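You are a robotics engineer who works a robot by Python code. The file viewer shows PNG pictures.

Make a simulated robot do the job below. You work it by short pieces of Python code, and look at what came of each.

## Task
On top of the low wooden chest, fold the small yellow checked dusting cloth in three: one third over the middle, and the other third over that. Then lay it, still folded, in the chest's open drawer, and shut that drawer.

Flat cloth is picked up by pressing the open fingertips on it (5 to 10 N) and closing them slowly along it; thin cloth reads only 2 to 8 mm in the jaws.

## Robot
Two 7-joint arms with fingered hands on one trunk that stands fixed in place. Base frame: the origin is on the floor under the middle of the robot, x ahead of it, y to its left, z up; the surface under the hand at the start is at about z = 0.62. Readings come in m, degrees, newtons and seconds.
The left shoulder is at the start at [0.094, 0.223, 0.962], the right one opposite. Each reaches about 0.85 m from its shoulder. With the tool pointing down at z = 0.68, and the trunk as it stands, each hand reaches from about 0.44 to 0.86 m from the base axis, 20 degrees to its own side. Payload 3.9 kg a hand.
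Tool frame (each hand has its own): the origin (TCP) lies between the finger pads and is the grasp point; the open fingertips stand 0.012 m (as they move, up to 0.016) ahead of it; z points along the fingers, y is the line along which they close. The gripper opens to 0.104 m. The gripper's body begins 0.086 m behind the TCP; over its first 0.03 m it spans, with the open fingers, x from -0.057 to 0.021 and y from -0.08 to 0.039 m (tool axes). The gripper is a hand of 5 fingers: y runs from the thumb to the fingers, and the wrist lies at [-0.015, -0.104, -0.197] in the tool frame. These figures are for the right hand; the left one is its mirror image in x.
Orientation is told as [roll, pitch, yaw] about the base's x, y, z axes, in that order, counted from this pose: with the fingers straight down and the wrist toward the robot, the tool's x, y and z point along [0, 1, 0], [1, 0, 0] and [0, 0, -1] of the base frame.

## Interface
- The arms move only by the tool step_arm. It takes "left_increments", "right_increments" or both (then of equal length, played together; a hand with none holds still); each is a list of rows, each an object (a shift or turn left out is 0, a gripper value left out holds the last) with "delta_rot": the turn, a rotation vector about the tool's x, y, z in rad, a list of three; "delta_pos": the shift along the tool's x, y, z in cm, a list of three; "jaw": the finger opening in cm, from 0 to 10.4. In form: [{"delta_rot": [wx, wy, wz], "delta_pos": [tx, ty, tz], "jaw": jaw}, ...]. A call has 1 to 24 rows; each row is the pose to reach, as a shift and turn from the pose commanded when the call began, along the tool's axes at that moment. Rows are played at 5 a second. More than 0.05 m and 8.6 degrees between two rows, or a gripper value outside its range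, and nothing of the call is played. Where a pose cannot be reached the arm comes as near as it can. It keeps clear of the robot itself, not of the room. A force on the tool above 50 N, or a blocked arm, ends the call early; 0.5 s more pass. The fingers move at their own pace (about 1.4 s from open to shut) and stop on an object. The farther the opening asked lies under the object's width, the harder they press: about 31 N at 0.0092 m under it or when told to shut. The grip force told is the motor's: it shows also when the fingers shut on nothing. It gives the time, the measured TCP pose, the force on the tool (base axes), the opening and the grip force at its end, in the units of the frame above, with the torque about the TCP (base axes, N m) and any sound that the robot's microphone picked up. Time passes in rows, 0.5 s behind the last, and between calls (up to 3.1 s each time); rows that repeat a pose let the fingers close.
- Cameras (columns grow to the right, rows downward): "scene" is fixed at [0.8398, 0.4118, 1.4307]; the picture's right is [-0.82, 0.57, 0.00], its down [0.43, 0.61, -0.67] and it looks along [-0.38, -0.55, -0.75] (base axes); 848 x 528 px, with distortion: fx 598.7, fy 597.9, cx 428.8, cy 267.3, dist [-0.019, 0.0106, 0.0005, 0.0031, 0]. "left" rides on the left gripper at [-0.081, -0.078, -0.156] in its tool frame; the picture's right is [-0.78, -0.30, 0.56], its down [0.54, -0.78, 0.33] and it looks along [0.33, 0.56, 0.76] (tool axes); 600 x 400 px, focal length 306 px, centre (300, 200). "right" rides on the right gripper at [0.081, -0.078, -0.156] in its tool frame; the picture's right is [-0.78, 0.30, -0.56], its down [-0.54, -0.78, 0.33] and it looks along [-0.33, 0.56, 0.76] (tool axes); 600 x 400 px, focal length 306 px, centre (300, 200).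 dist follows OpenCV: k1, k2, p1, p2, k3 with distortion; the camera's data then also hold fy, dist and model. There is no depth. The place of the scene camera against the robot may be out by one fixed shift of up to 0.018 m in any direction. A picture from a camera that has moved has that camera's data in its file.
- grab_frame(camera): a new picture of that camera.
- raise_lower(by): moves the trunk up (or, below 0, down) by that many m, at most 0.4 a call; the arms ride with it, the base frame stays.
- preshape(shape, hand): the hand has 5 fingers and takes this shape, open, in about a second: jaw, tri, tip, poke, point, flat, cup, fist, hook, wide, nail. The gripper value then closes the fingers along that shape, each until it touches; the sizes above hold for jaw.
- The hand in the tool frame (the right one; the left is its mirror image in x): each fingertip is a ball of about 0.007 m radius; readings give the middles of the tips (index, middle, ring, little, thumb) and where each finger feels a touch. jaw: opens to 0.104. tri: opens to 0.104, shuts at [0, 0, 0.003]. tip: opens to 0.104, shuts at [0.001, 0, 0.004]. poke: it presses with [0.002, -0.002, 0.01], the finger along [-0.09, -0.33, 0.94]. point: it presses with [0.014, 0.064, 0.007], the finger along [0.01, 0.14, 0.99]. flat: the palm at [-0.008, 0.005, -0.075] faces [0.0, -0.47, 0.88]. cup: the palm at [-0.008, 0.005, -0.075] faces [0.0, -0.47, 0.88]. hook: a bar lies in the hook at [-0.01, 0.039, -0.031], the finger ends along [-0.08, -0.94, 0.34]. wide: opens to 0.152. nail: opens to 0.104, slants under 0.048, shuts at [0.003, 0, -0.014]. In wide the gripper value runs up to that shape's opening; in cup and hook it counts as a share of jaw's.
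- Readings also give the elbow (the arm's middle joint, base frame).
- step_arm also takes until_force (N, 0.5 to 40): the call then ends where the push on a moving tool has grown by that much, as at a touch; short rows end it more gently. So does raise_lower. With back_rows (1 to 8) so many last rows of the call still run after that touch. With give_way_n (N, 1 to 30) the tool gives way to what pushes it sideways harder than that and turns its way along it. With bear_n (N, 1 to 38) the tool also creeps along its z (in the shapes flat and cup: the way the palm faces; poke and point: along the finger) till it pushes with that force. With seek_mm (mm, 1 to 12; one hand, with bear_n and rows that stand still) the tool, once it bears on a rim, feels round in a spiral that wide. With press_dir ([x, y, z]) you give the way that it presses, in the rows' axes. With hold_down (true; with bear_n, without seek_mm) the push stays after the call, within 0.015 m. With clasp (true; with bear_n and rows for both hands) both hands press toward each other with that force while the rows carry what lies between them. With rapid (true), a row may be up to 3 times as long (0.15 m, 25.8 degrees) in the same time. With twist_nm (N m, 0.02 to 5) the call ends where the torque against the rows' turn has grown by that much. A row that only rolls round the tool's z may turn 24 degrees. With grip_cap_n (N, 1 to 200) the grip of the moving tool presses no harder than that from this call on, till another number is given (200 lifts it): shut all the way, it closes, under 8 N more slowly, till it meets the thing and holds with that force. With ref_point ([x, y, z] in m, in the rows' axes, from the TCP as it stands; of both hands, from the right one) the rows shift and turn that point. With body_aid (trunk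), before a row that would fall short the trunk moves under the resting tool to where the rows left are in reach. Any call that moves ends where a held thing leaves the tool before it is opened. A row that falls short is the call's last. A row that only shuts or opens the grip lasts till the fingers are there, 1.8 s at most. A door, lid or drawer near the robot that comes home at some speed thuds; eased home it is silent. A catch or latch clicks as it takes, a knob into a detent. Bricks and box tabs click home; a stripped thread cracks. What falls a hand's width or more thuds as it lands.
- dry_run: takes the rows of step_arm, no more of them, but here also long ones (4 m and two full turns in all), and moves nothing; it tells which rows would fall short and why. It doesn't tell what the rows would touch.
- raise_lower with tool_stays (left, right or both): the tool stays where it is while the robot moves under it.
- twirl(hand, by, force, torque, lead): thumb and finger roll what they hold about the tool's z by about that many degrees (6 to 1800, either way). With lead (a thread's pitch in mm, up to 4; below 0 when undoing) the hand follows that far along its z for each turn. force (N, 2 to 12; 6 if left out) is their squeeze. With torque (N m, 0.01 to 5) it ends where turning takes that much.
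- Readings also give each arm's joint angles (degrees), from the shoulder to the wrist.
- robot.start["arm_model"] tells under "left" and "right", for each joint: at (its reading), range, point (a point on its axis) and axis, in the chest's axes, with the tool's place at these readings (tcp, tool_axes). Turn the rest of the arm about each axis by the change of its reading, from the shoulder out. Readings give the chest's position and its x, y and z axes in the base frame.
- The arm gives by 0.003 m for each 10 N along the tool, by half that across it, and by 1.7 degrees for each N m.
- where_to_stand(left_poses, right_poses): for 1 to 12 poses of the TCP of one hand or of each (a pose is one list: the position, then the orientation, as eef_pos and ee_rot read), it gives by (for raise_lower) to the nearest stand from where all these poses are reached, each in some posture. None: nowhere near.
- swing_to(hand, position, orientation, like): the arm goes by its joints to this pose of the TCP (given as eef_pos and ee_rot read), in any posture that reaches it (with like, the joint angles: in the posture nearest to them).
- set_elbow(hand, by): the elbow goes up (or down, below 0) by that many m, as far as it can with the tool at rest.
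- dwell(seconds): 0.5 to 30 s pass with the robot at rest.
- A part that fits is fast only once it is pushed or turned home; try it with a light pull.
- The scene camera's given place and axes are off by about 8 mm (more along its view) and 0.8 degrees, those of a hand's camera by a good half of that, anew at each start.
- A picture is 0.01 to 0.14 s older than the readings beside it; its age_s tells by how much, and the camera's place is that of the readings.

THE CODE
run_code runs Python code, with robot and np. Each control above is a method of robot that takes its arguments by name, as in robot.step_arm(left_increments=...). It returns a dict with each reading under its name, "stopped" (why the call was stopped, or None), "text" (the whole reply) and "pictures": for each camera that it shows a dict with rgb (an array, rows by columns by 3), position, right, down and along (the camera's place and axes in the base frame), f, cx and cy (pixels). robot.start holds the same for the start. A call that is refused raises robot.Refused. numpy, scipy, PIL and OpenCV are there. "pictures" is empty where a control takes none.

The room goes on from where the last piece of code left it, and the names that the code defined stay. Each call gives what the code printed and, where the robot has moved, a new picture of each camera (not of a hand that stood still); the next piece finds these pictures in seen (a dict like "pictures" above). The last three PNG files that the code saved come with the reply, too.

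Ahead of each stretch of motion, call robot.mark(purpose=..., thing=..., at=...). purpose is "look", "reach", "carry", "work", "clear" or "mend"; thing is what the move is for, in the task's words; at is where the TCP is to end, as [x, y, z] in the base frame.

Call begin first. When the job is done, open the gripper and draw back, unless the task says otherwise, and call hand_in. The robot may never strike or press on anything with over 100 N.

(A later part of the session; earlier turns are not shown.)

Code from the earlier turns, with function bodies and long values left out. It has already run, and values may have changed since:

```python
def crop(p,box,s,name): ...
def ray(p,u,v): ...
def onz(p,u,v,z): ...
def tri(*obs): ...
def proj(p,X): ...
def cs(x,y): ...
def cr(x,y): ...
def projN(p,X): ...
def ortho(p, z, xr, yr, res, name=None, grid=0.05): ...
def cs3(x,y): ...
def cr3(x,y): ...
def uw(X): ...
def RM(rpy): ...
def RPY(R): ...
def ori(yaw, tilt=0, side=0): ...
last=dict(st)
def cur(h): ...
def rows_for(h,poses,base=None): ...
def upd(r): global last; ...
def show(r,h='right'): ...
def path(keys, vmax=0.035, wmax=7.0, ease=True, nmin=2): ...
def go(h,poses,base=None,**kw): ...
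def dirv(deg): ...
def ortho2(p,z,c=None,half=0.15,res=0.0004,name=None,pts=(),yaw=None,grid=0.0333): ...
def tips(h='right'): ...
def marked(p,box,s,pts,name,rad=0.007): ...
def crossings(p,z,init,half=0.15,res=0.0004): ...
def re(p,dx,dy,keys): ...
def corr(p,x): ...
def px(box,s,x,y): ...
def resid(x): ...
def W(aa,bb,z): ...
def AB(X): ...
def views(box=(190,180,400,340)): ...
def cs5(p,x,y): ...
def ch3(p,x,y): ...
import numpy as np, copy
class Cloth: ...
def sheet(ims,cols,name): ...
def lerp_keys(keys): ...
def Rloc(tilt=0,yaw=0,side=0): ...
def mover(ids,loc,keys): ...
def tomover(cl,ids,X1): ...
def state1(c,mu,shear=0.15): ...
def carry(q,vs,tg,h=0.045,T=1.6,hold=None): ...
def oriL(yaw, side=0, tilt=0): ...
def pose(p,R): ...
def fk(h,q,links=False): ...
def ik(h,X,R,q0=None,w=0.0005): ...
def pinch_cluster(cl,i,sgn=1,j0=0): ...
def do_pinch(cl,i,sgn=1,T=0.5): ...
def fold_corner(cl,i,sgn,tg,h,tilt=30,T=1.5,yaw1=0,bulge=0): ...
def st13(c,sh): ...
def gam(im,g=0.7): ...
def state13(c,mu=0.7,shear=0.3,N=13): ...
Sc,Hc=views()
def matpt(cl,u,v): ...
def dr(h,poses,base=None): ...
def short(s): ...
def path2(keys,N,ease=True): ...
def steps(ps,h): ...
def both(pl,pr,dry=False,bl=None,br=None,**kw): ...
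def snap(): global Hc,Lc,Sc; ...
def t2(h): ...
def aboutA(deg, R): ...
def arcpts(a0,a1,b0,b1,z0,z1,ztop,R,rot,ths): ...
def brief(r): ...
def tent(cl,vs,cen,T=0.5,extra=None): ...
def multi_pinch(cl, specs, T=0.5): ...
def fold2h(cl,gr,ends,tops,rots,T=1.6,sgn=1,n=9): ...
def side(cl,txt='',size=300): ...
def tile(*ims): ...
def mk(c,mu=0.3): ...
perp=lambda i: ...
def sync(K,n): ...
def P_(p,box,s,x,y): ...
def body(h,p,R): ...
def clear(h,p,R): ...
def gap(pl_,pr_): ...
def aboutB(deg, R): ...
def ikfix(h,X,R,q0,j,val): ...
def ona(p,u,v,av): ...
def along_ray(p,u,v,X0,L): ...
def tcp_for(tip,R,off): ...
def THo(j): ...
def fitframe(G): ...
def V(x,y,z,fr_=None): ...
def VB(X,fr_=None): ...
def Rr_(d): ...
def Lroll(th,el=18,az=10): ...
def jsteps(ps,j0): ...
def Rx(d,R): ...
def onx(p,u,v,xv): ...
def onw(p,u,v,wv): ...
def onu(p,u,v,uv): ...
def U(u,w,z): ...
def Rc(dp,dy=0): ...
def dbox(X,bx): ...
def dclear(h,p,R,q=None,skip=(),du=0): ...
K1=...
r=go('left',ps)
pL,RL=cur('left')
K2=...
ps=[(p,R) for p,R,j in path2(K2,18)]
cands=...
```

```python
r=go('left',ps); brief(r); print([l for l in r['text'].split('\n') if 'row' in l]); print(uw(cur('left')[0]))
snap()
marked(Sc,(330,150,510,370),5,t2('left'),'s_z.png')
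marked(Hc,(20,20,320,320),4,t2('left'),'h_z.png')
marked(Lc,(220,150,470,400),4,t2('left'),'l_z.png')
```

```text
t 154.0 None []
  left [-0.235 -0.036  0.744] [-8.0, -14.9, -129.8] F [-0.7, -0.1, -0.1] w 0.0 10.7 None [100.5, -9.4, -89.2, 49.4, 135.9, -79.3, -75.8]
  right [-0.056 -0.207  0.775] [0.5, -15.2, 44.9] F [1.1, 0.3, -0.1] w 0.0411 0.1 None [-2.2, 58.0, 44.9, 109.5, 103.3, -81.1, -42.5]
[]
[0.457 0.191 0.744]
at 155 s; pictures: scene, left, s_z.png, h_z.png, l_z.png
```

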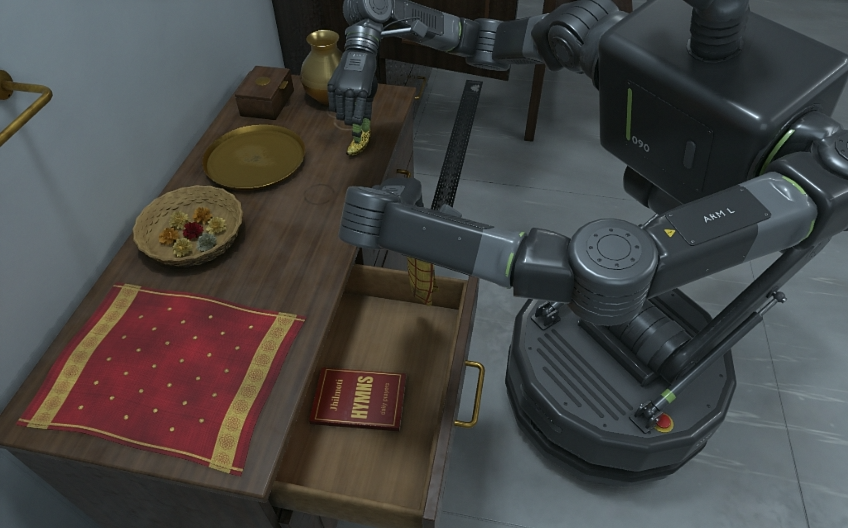

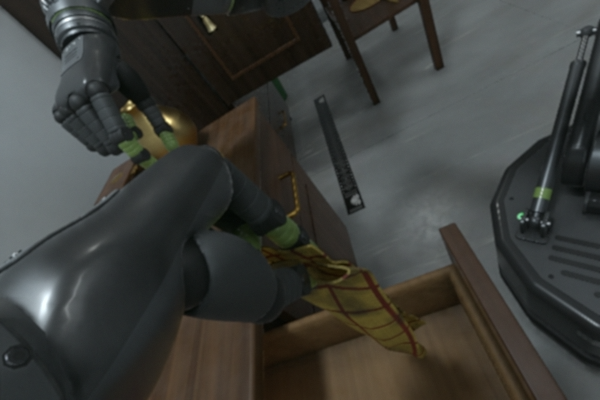

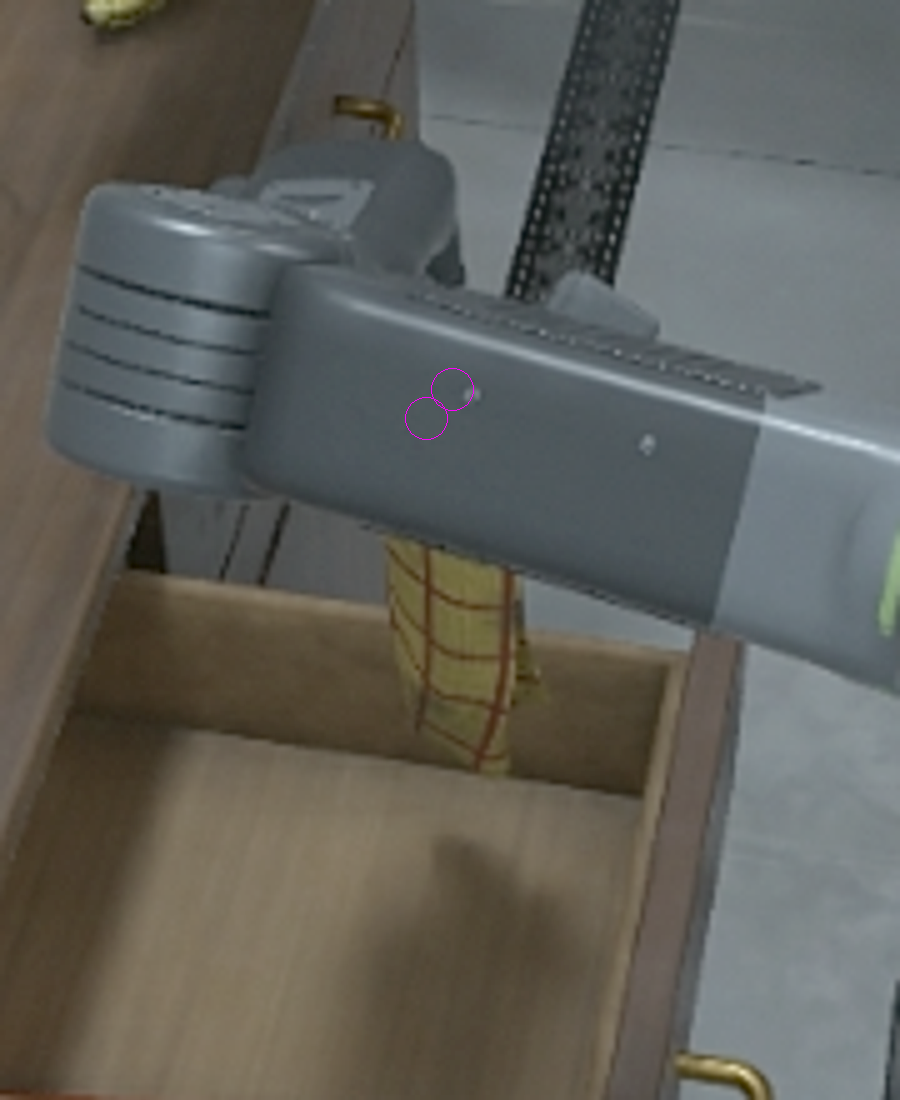

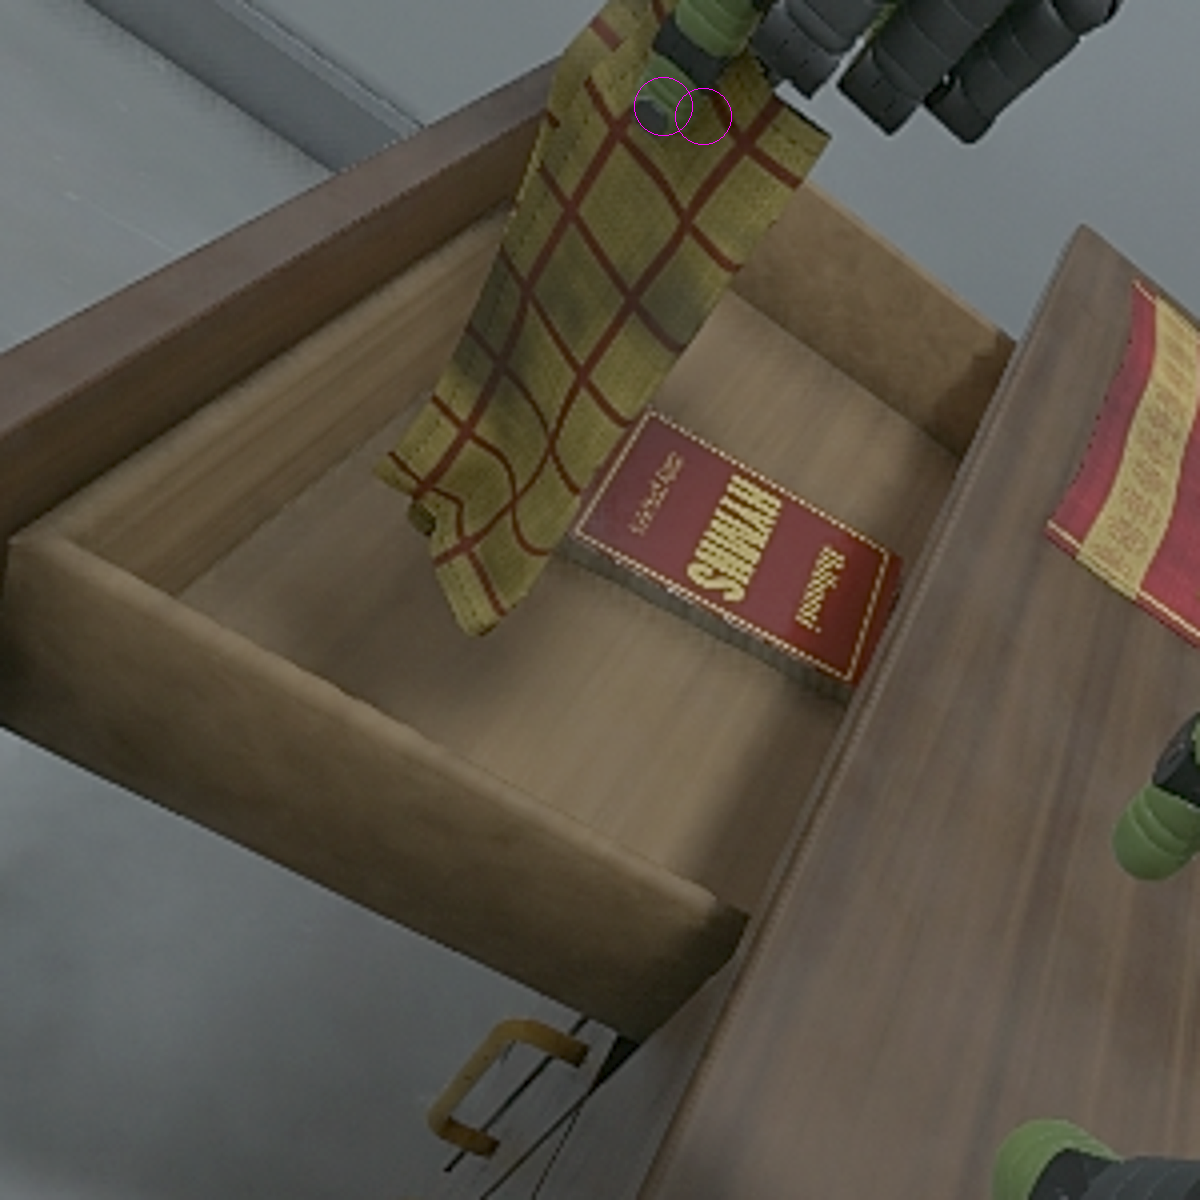

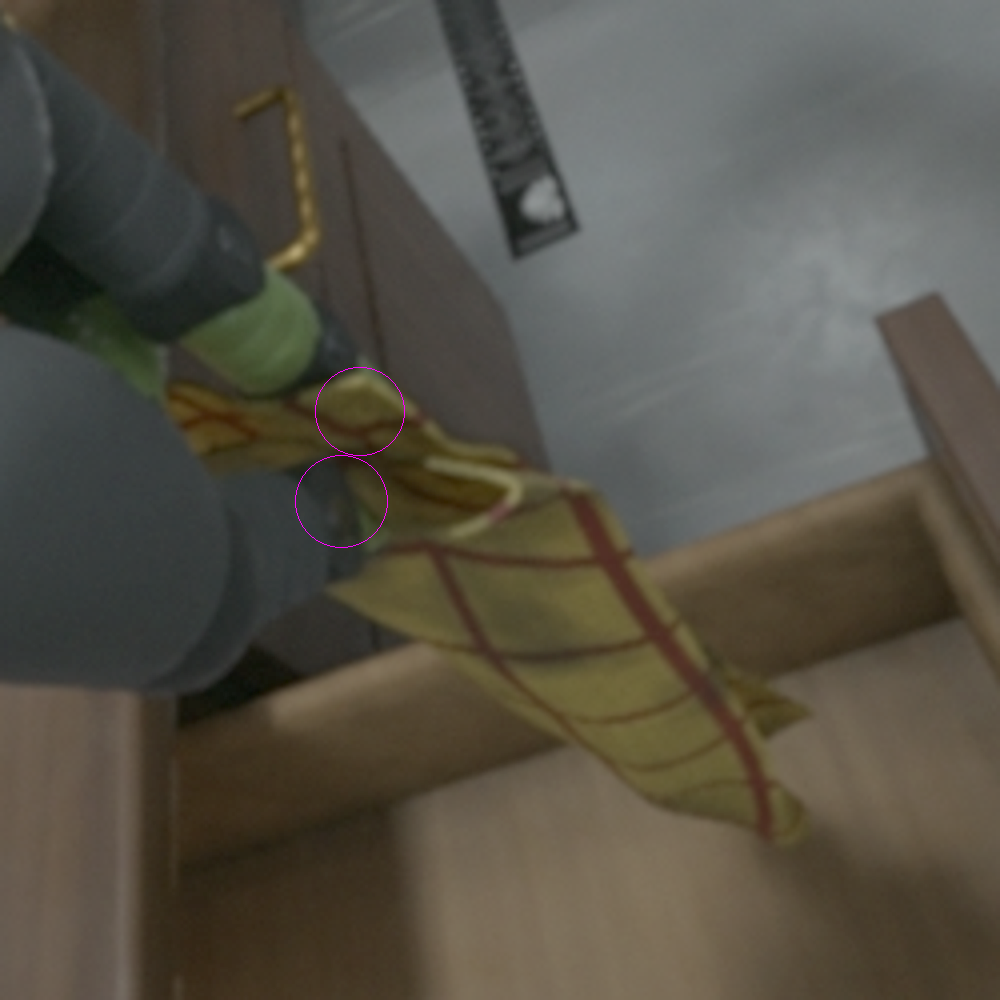

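```python
bh=(20,20,320,320); bs3=(330,150,510,370); bl3=(220,150,470,400)
Lc2=dict(Lc); Lc2['cx']=Lc['cx']-2.3; Lc2['cy']=Lc['cy']+3
for k,h,s,l in [('f2 corner',(375,470),(545,697),(810,712)),('fold1 end',(428,535),(503,778),(795,842))]:
    X,e=tri(P_(Hc,bh,4,*h),P_(Sc,bs3,5,*s),P_(Lc2,bl3,4,*l)); print(k,uw(X),e)
X,e=tri(P_(Hc,bh,4,478,635),P_(Sc,bs3,5,415,705)); print('fold2 end?',uw(X),e)
print([uw(onz(*P_(Hc,bh,4,478,635),z)) for z in (0.555,0.565,0.575)])
print([uw(x) for x in t2('left')])
for dz in (0,):
    for nm,pp in [('lay73',[(U(0.457,0.19,0.66),Rc(39,-73)),(U(0.445,0.24,0.61),Rc(39,-73)),(U(0.43,0.30,0.54),Rc(39,-73)),(U(0.425,0.335,0.492),Rc(39,-73))]),('lay60',[(U(0.457,0.19,0.66),Rc(39,-66)),(U(0.445,0.24,0.61),Rc(39,-60)),(U(0.43,0.30,0.54),Rc(39,-60)),(U(0.425,0.335,0.492),Rc(39,-60))])]:
        print(nm,dr('left',pp))
print(last['trunk travel left (down, up)'],last['chest position'],robot.start['chest position'],robot.start.get('trunk travel left (down, up)'))
```

```text
f2 corner [0.421 0.185 0.581] [0.0024, 0.004, 0.0035]
fold1 end [0.436 0.201 0.551] [0.0032, 0.0058, 0.0037]
fold2 end? [0.472 0.171 0.554] [0.0007, 0.0007]
[array([0.473, 0.17 , 0.555]), array([0.474, 0.161, 0.565]), array([0.475, 0.153, 0.575])]
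[array([0.452, 0.185, 0.741]), array([0.459, 0.198, 0.739])]
lay73 left : row 3, 4 (row 3: joint 5 at its end ; short by 0.048 m and 0.0 degrees; the last pose is in reach with the trunk moved by -0.05 m; ) | 
lay60 left : row 4 (row 4: the arm is stretched; short by 0.039 m and 0.0 degrees; the last pose is in reach with the trunk moved by -0.05 m; ) | 
[-0.1, 0.292] [0.0568, -0.0025, 0.9728] [0.0577, -0.0013, 0.9725] [-0.1, 0.291]
at 156 s; pictures: scene
```

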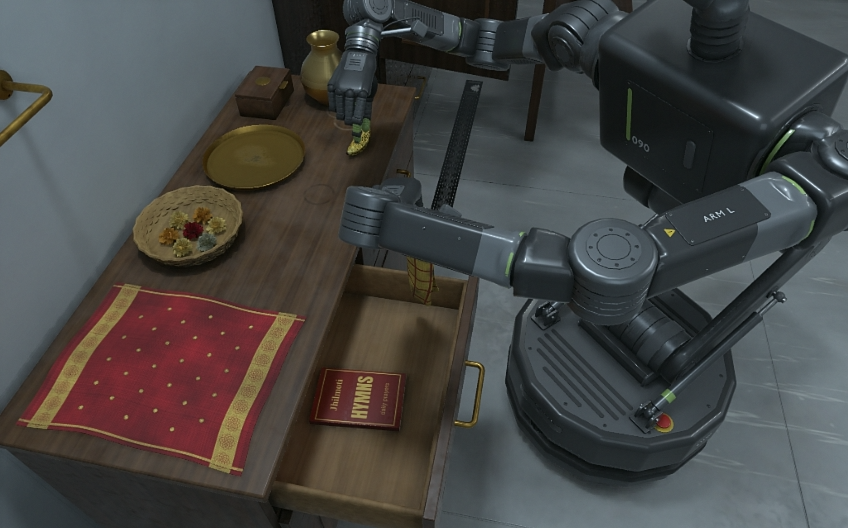

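```python
r=robot.raise_lower(by=-0.075); upd(r); brief(r); print(uw(cur('left')[0]),uw(cur('right')[0]),last['chest position'],last['chest axes'],last['trunk travel left (down, up)'])
CP=np.array(last['chest position']); CA=np.array(last['chest axes']).T
print('fk check',fk('left',last['left_joint angles'])[0]-cur('left')[0])
snap()
marked(Sc,(330,150,510,400),4,t2('left'),'s_z.png')
marked(Hc,(20,20,380,380),3,t2('left'),'h_z.png')
marked(Lc,(220,150,470,400),4,t2('left'),'l_z.png')
```

```text
t 157.5 None []
  left [-0.233 -0.037  0.671] [-7.6, -14.9, -130.2] F [0.1, 0.7, 0.2] w 0.0 10.6 None [88.3, -13.9, -48.4, 65.7, 91.8, -98.1, -55.9]
  right [-0.058 -0.209  0.701] [0.3, -15.2, 45.0] F [-0.9, 0.3, -0.9] w 0.0411 0.0 None [8.4, 52.1, 55.7, 115.1, 103.5, -92.5, -38.4]
[0.459 0.19  0.671] [ 0.601 -0.011  0.701] [0.1032, -0.0028, 0.8791] [[0.89, 0.0012, -0.456], [0.0, 1.0, 0.0027], [0.456, -0.0024, 0.89]] [-0.025, 0.367]
fk check [-0.003  0.002  0.004]
at 158 s; pictures: scene, right, left, s_z.png, h_z.png, l_z.png
```

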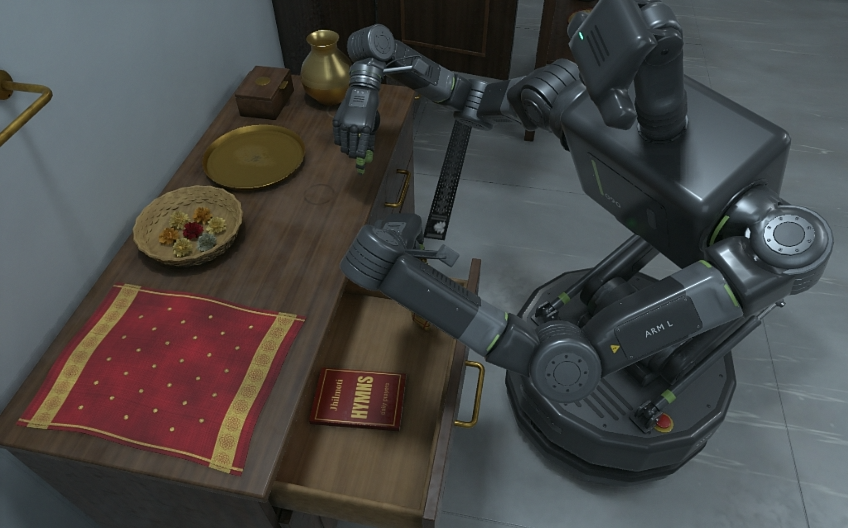

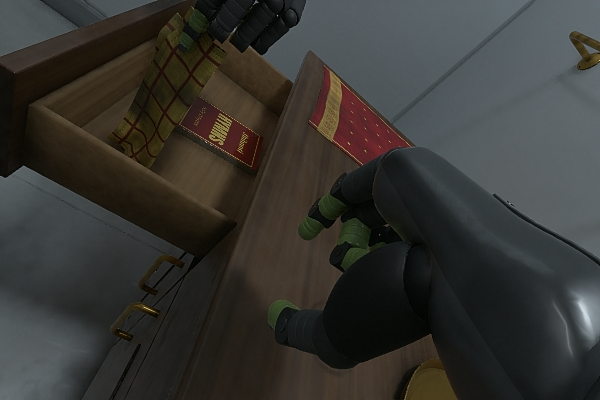

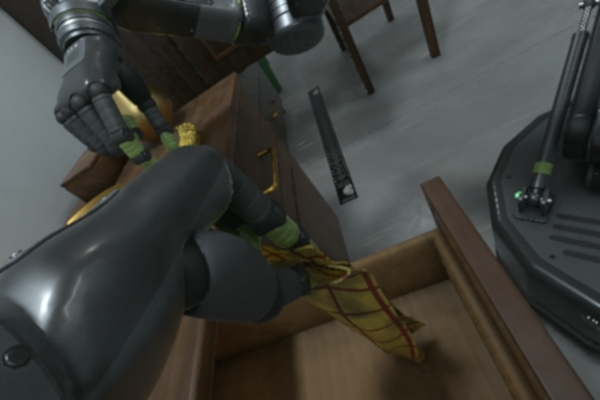

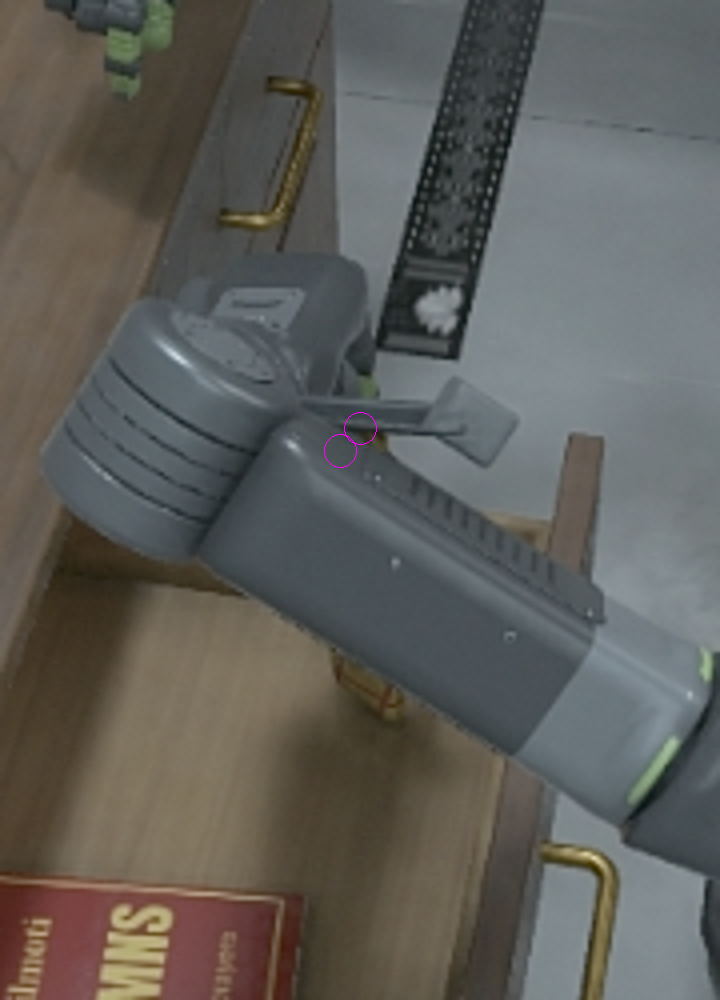

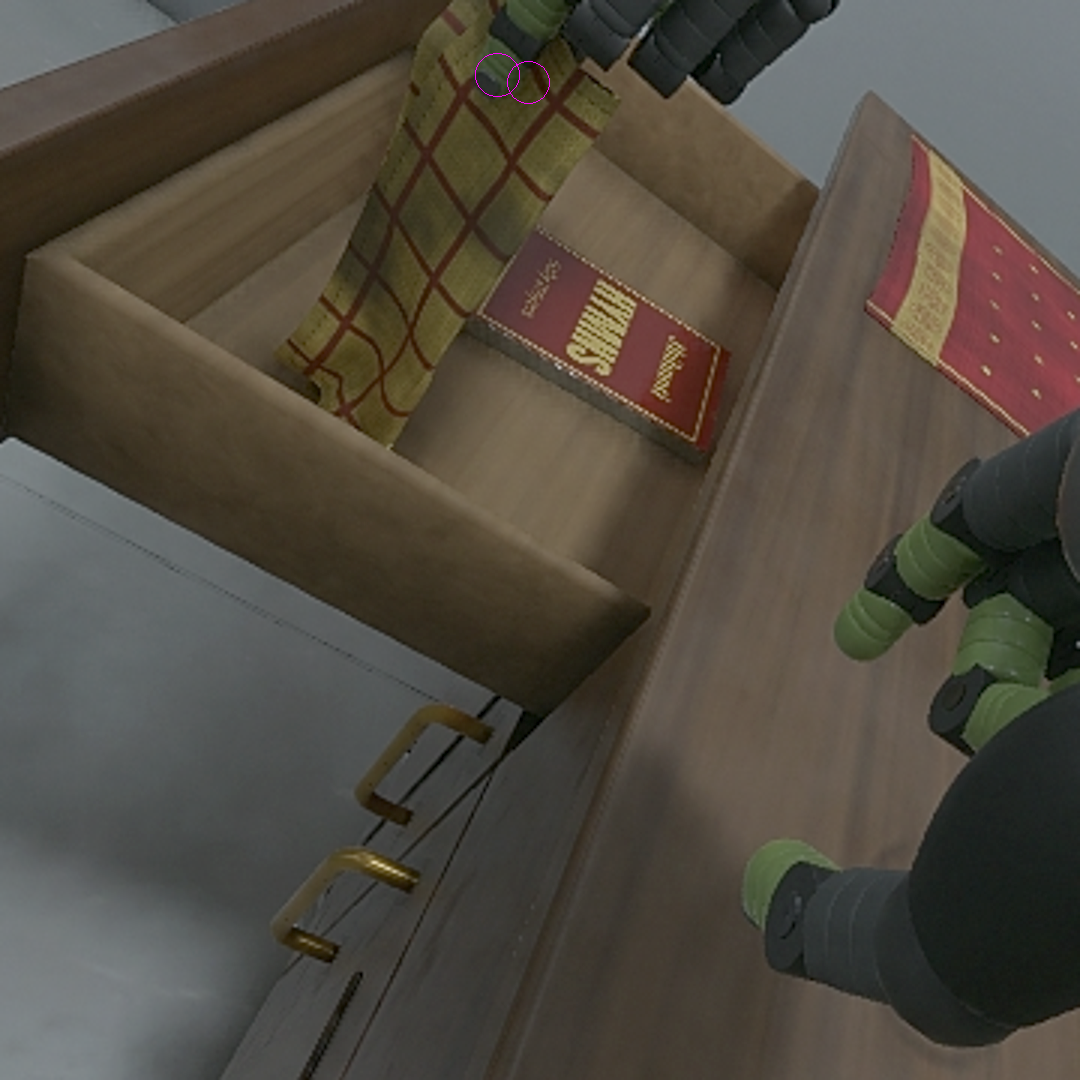

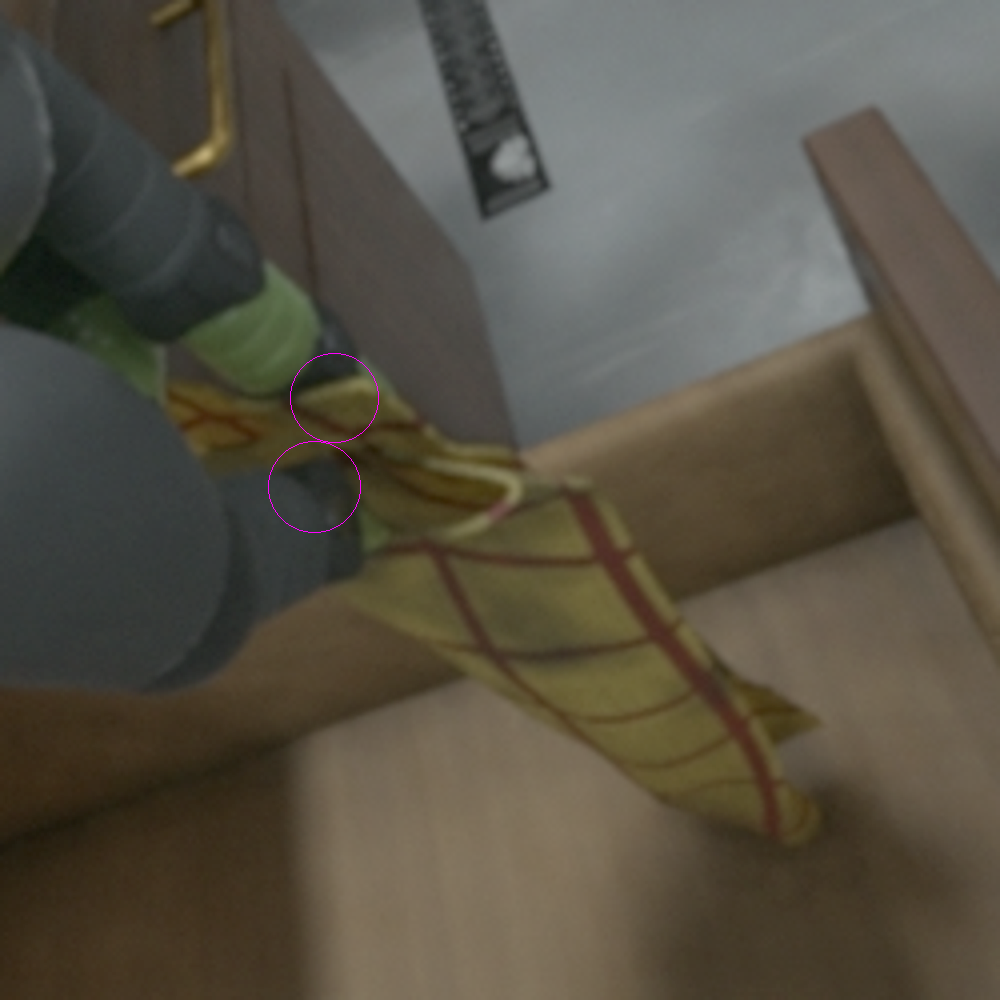

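```python
pL,RL=cur('left'); print('elbow',uw(last['left_elbow']),last['left_joint angles'])
KK=[(pL,RL,0),(U(0.462,0.192,0.650),Rc(39,-73),0),(U(0.456,0.222,0.622),Rc(39,-73),0),(U(0.446,0.262,0.580),Rc(39,-73),0),(U(0.436,0.296,0.535),Rc(39,-73),0),(U(0.430,0.318,0.503),Rc(39,-73),0)]
ps=[(p,R) for p,R,j in path2(KK,16)]
tx=robot.dry_run(left_increments=rows_for('left',ps))['text']; print(tx)
q=np.array(last['left_joint angles'])
for p,R,_ in KK:
    q,e,m=ik('left',p,R,q); x,r_,pts=fk('left',q,True); print(uw(p),q.round(),round(e,3),round(m),'elbow',uw(pts[3]),'wrist',uw(pts[5]),dclear('left',p,R,q))
p,R,_=KK[-1]
for v in (-40,-50,-60,-70,-80,-90):
    q2,e,m=ikfix('left',p,R,q,2,v); x,r_,pts=fk('left',q2,True); print(v,q2.round(),round(e,3),'elbow',uw(pts[3]),dclear('left',p,R,q2))
```

```text
elbow [0.203 0.387 0.721] [88.3, -13.9, -48.4, 65.7, 91.8, -98.1, -55.9]
every row is in reach
left fingertips at the last pose, as now bent (base frame): [[0.521, -0.078, 0.499], [0.552, -0.076, 0.557], [0.567, -0.084, 0.561], [0.577, -0.092, 0.563], [0.534, -0.074, 0.497]]
[0.459 0.19  0.671] [100.  -7. -69.  64. 113. -84. -60.] 0.0 16 elbow [0.202 0.43  0.774] wrist [0.487 0.343 0.831] [(0.106, 'lit pip', 'top'), (0.11, 'th tip', 'panel'), (0.112, 'idx tip', 'rwall')]
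[0.462 0.192 0.65 ] [106.  -6. -83.  62. 127. -76. -67.] 0.0 17 elbow [0.203 0.441 0.805] wrist [0.491 0.345 0.811] [(0.088, 'lit pip', 'top'), (0.095, 'idx tip', 'rwall'), (0.1, 'th tip', 'panel')]
[0.456 0.222 0.622] [106.  -3. -87.  61. 130. -76. -73.] 0.0 20 elbow [0.192 0.453 0.799] wrist [0.485 0.375 0.783] [(0.075, 'lit pip', 'top'), (0.082, 'th tip', 'front'), (0.082, 'th tip', 'panel')]
[0.446 0.262 0.58 ] [102.  -0. -87.  57. 128. -78. -79.] 0.0 23 elbow [0.178 0.463 0.777] wrist [0.475 0.415 0.741] [(0.054, 'th tip', 'front'), (0.055, 'idx tip', 'front'), (0.057, 'th ip', 'front')]
[0.436 0.296 0.535] [ 98.   1. -88.  52. 127. -81. -87.] 0.0 24 elbow [0.168 0.464 0.756] wrist [0.465 0.449 0.696] [(0.036, 'th mcp', 'front'), (0.038, 'th ip', 'front'), (0.042, 'idx dip', 'front')]
[0.43  0.318 0.503] [ 96.   1. -89.  45. 126. -83. -93.] 0.0 24 elbow [0.166 0.459 0.743] wrist [0.459 0.471 0.664] [(0.022, 'th tip', 'book'), (0.024, 'idx tip', 'book'), (0.028, 'th mcp', 'front')]
-40 [  78.   -8.  -40.   45.   78. -103.  -88.] 0.0 elbow [0.164 0.4   0.673] [(0.022, 'th tip', 'book'), (0.024, 'idx tip', 'book'), (0.028, 'th mcp', 'front')]
-50 [ 81.  -5. -50.  45.  88. -98. -88.] 0.0 elbow [0.161 0.417 0.683] [(0.022, 'th tip', 'book'), (0.024, 'idx tip', 'book'), (0.028, 'th mcp', 'front')]
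-60 [ 85.  -2. -60.  45.  98. -94. -88.] 0.0 elbow [0.16  0.431 0.696] [(0.022, 'th tip', 'book'), (0.024, 'idx tip', 'book'), (0.028, 'th mcp', 'front')]
-70 [ 88.  -1. -70.  45. 108. -90. -89.] 0.0 elbow [0.16  0.444 0.711] [(0.022, 'th tip', 'book'), (0.024, 'idx tip', 'book'), (0.028, 'th mcp', 'front')]
-80 [ 92.   0. -80.  45. 118. -86. -91.] 0.0 elbow [0.163 0.453 0.728] [(0.022, 'th tip', 'book'), (0.024, 'idx tip', 'book'), (0.028, 'th mcp', 'front')]
-90 [ 96.   1. -90.  45. 128. -82. -93.] 0.0 elbow [0.167 0.46  0.746] [(0.022, 'th tip', 'book'), (0.024, 'idx tip', 'book'), (0.028, 'th mcp', 'front')]
at 159 s; pictures: scene
```

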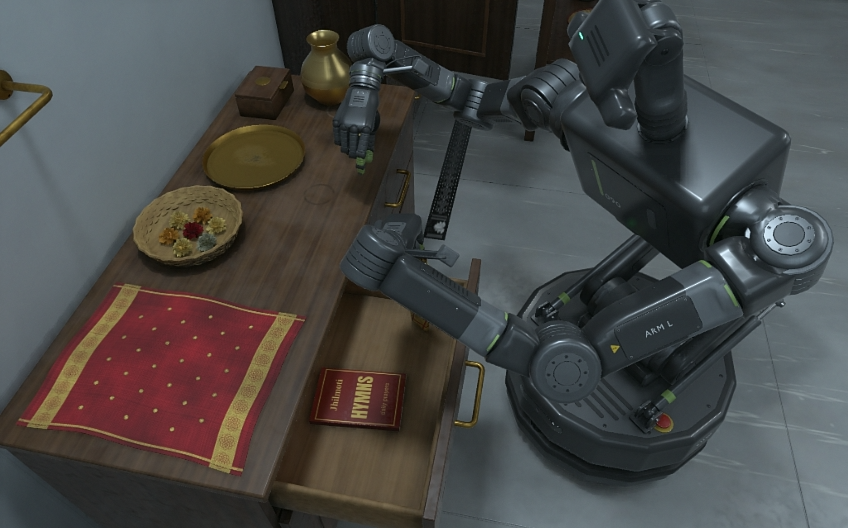

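```python
KK=[(pL,RL,0),(U(0.460,0.178,0.657),Rc(39,-73),0),(U(0.457,0.195,0.643),Rc(39,-73),0),(U(0.449,0.243,0.613),Rc(39,-73),0),(U(0.439,0.288,0.571),Rc(39,-73),0),(U(0.430,0.320,0.530),Rc(39,-73),0),(U(0.425,0.338,0.502),Rc(39,-73),0)]
ps=[(p,R) for p,R,j in path2(KK,20)]
print(dr('left',ps),steps(ps,'left'),dclear('left',*ps[-1]))
r=go('left',ps); brief(r); print([l for l in r['text'].split('\n') if 'row' in l],uw(cur('left')[0]),uw(last['left_elbow']))
snap()
marked(Sc,(320,250,500,450),6,t2('left'),'s_z.png')
marked(Hc,(20,20,280,230),4,t2('left'),'h_z.png')
marked(Lc,(220,100,560,400),3,t2('left'),'l_z.png')
```

```text
every row is in reach |  [0.015 0.154] [(0.023, 'th mcp', 'front'), (0.025, 'th tip', 'book'), (0.027, 'idx tip', 'book')]
t 163.6 None []
  left [-0.296  0.104  0.499] [-8.0, -14.6, -130.1] F [-0.2, 1.1, -0.5] w 0.0 11.1 None [89.8, 1.9, -72.8, 45.5, 111.3, -89.9, -90.8]
  right [-0.057 -0.208  0.7  ] [0.3, -15.2, 45.0] F [0.5, 0.1, 0.2] w 0.0411 0.0 None [8.4, 51.9, 55.6, 114.9, 103.4, -92.4, -38.8]
[] [0.423 0.34  0.499] [0.153 0.46  0.719]
at 164 s; pictures: scene, left, s_z.png, h_z.png, l_z.png
```

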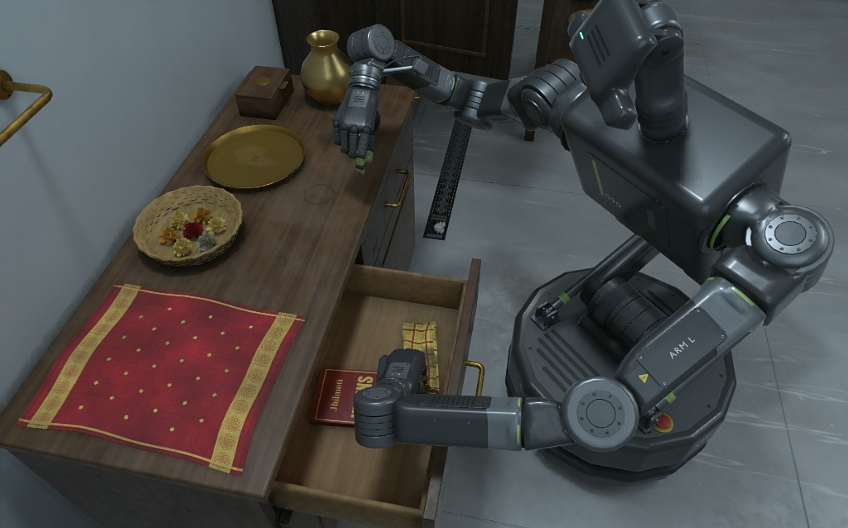

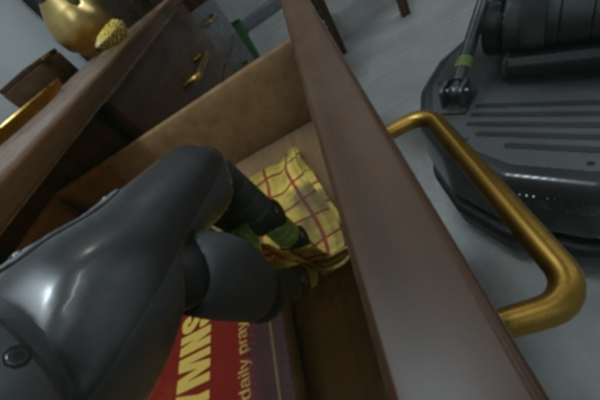

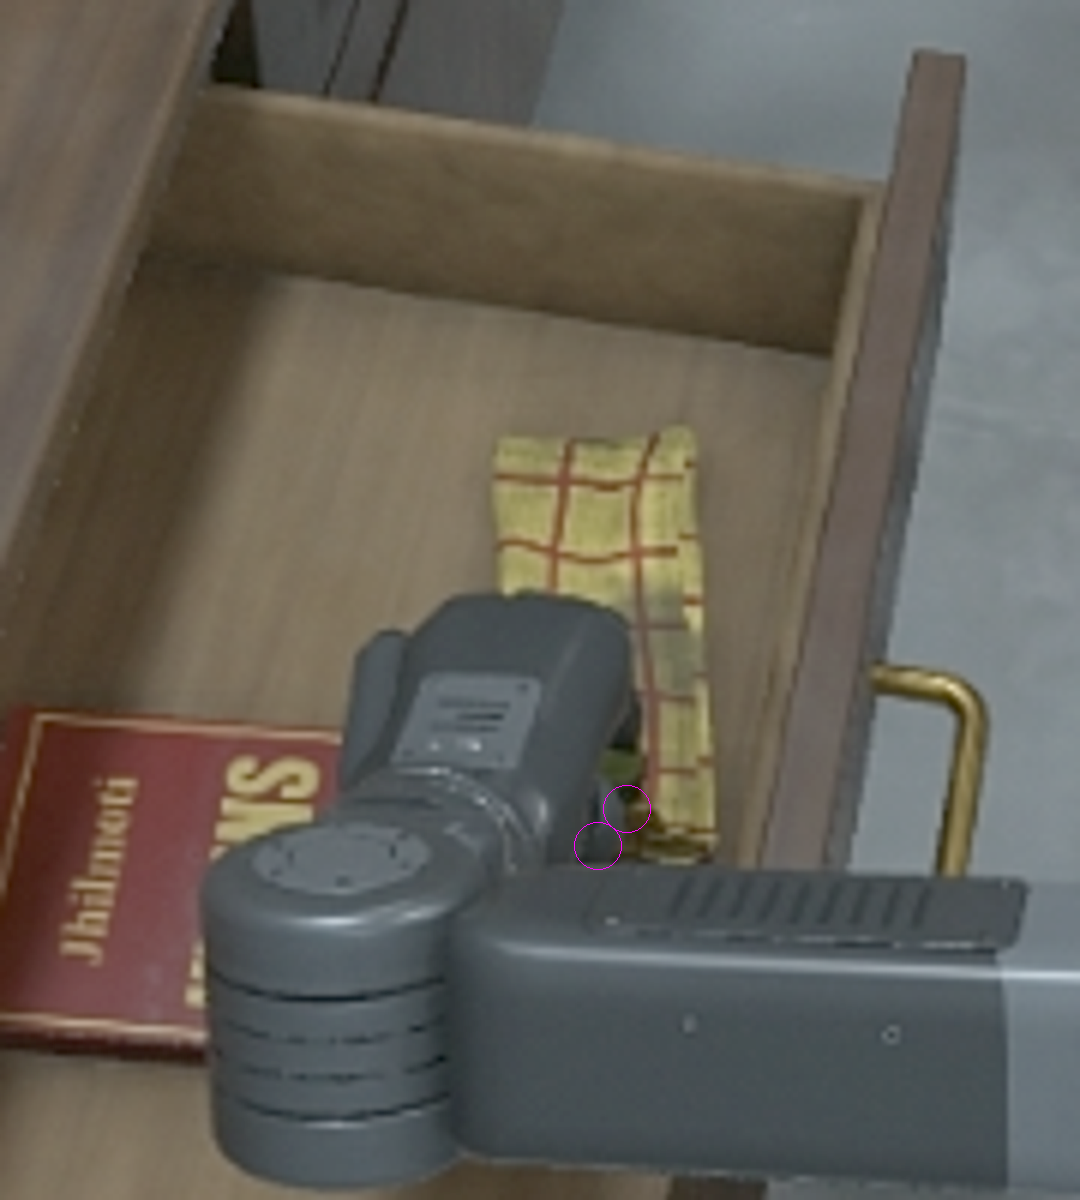

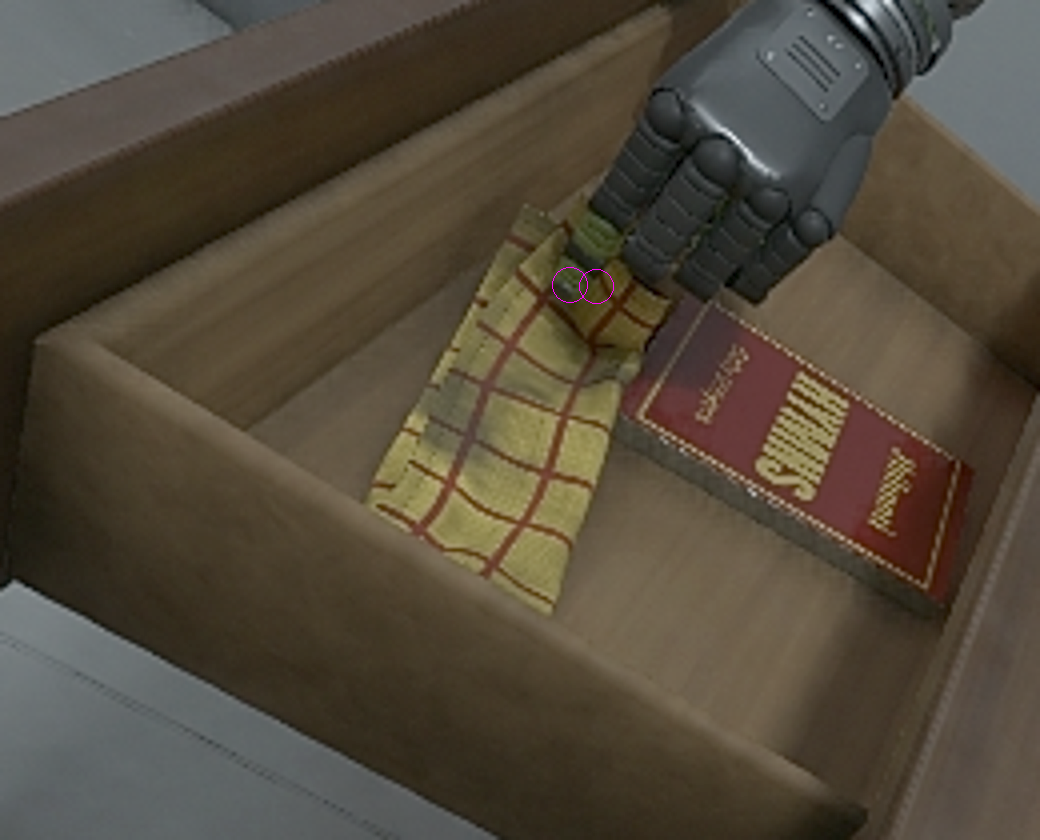

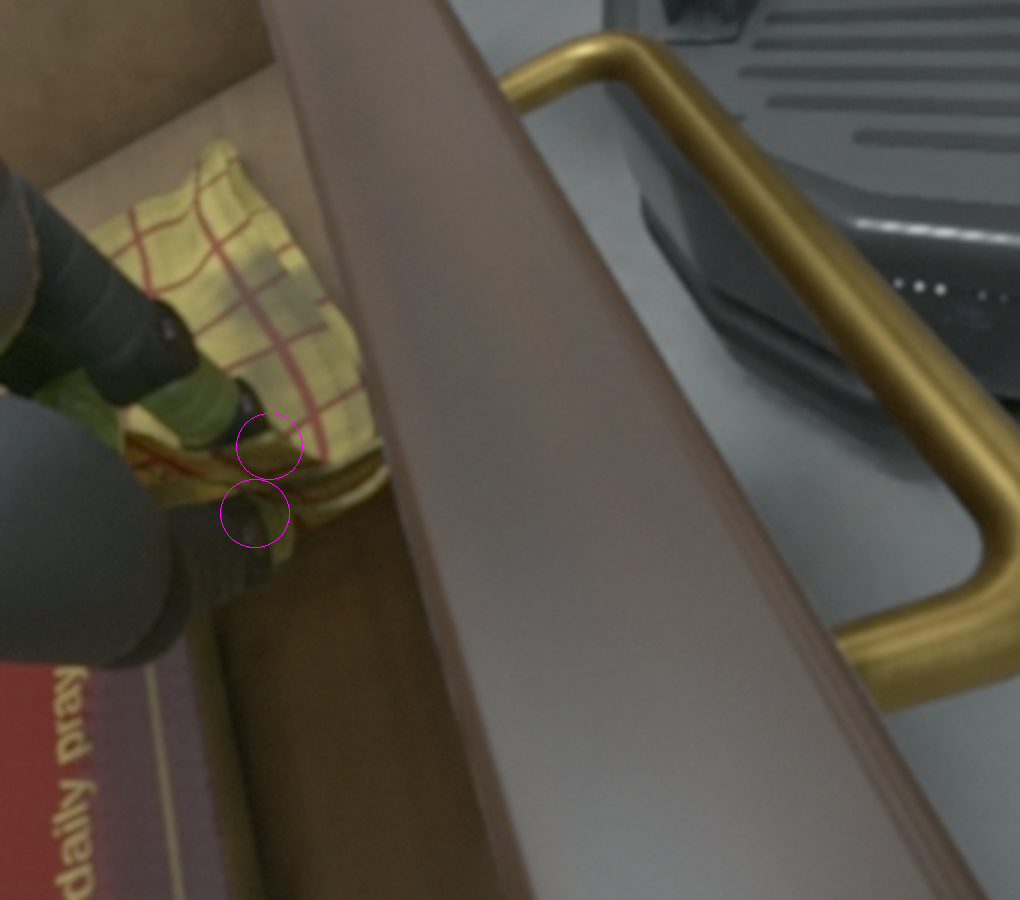

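```python
pL,RL=cur('left'); R_=Rc(39,-73)
ps=[(U(0.424,0.343,0.494),R_,0),(U(0.424,0.346,0.490),R_,0.8),(U(0.423,0.351,0.489),R_,1.6),(U(0.423,0.357,0.488),R_,2.4),(U(0.422,0.367,0.488),R_,2.4),(U(0.421,0.379,0.489),R_,2.4),(U(0.421,0.390,0.494),R_,2.4),(U(0.422,0.398,0.508),R_,2.4),(U(0.423,0.402,0.530),R_,2.4),(U(0.424,0.404,0.558),Rc(39,-70),2.4),(U(0.424,0.405,0.585),Rc(39,-66),2.4),(U(0.423,0.405,0.606),Rc(39,-61),2.4),(U(0.421,0.405,0.618),Rc(39,-57),2.4)]
print(dr('left',ps),[dclear('left',*x[:2])[0] for x in ps[1::2]])
```

```text
every row is in reach |  [(0.015, 'th tip', 'floor'), (0.013, 'th tip', 'floor'), (0.014, 'th tip', 'floor'), (0.02, 'th mcp', 'front'), (0.026, 'th ip', 'front'), (0.044, 'th tip', 'panel')]
at 164 s; pictures: scene
```

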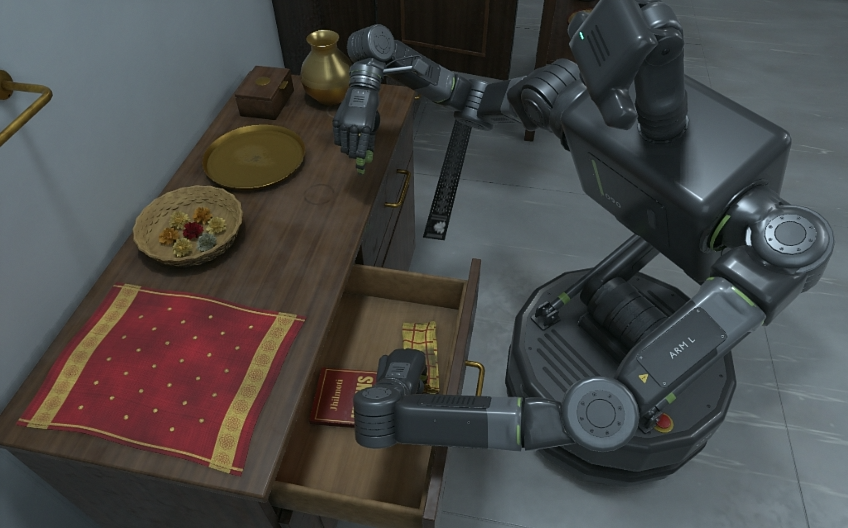

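```python
robot.mark(purpose='clear',thing='folded yellow checked dusting cloth',at=ps[-1][0].tolist())
r=go('left',ps); brief(r); print([l for l in r['text'].split('\n') if 'row' in l],uw(cur('left')[0]),uw(last['left_elbow']))
snap()
marked(Sc,(320,290,480,450),6,[],'s_z.png')
marked(Hc,(60,30,260,200),5,[],'h_z.png')
marked(Lc,(220,100,560,400),3,[],'l_z.png')
```

```text
t 166.7 None []
  left [-0.31   0.167  0.62 ] [-7.5, -14.6, -114.1] F [0.0, 0.7, -0.2] w 0.0248 0.2 None [97.4, 16.3, -67.2, 63.0, 116.7, -85.7, -70.1]
  right [-0.057 -0.208  0.7  ] [0.3, -15.2, 45.0] F [0.7, -0.5, -0.7] w 0.0411 0.0 None [8.4, 51.9, 55.6, 114.8, 103.4, -92.4, -38.9]
[] [0.42  0.404 0.62 ] [0.102 0.523 0.763]
at 167 s; pictures: scene, left, s_z.png, h_z.png, l_z.png
```

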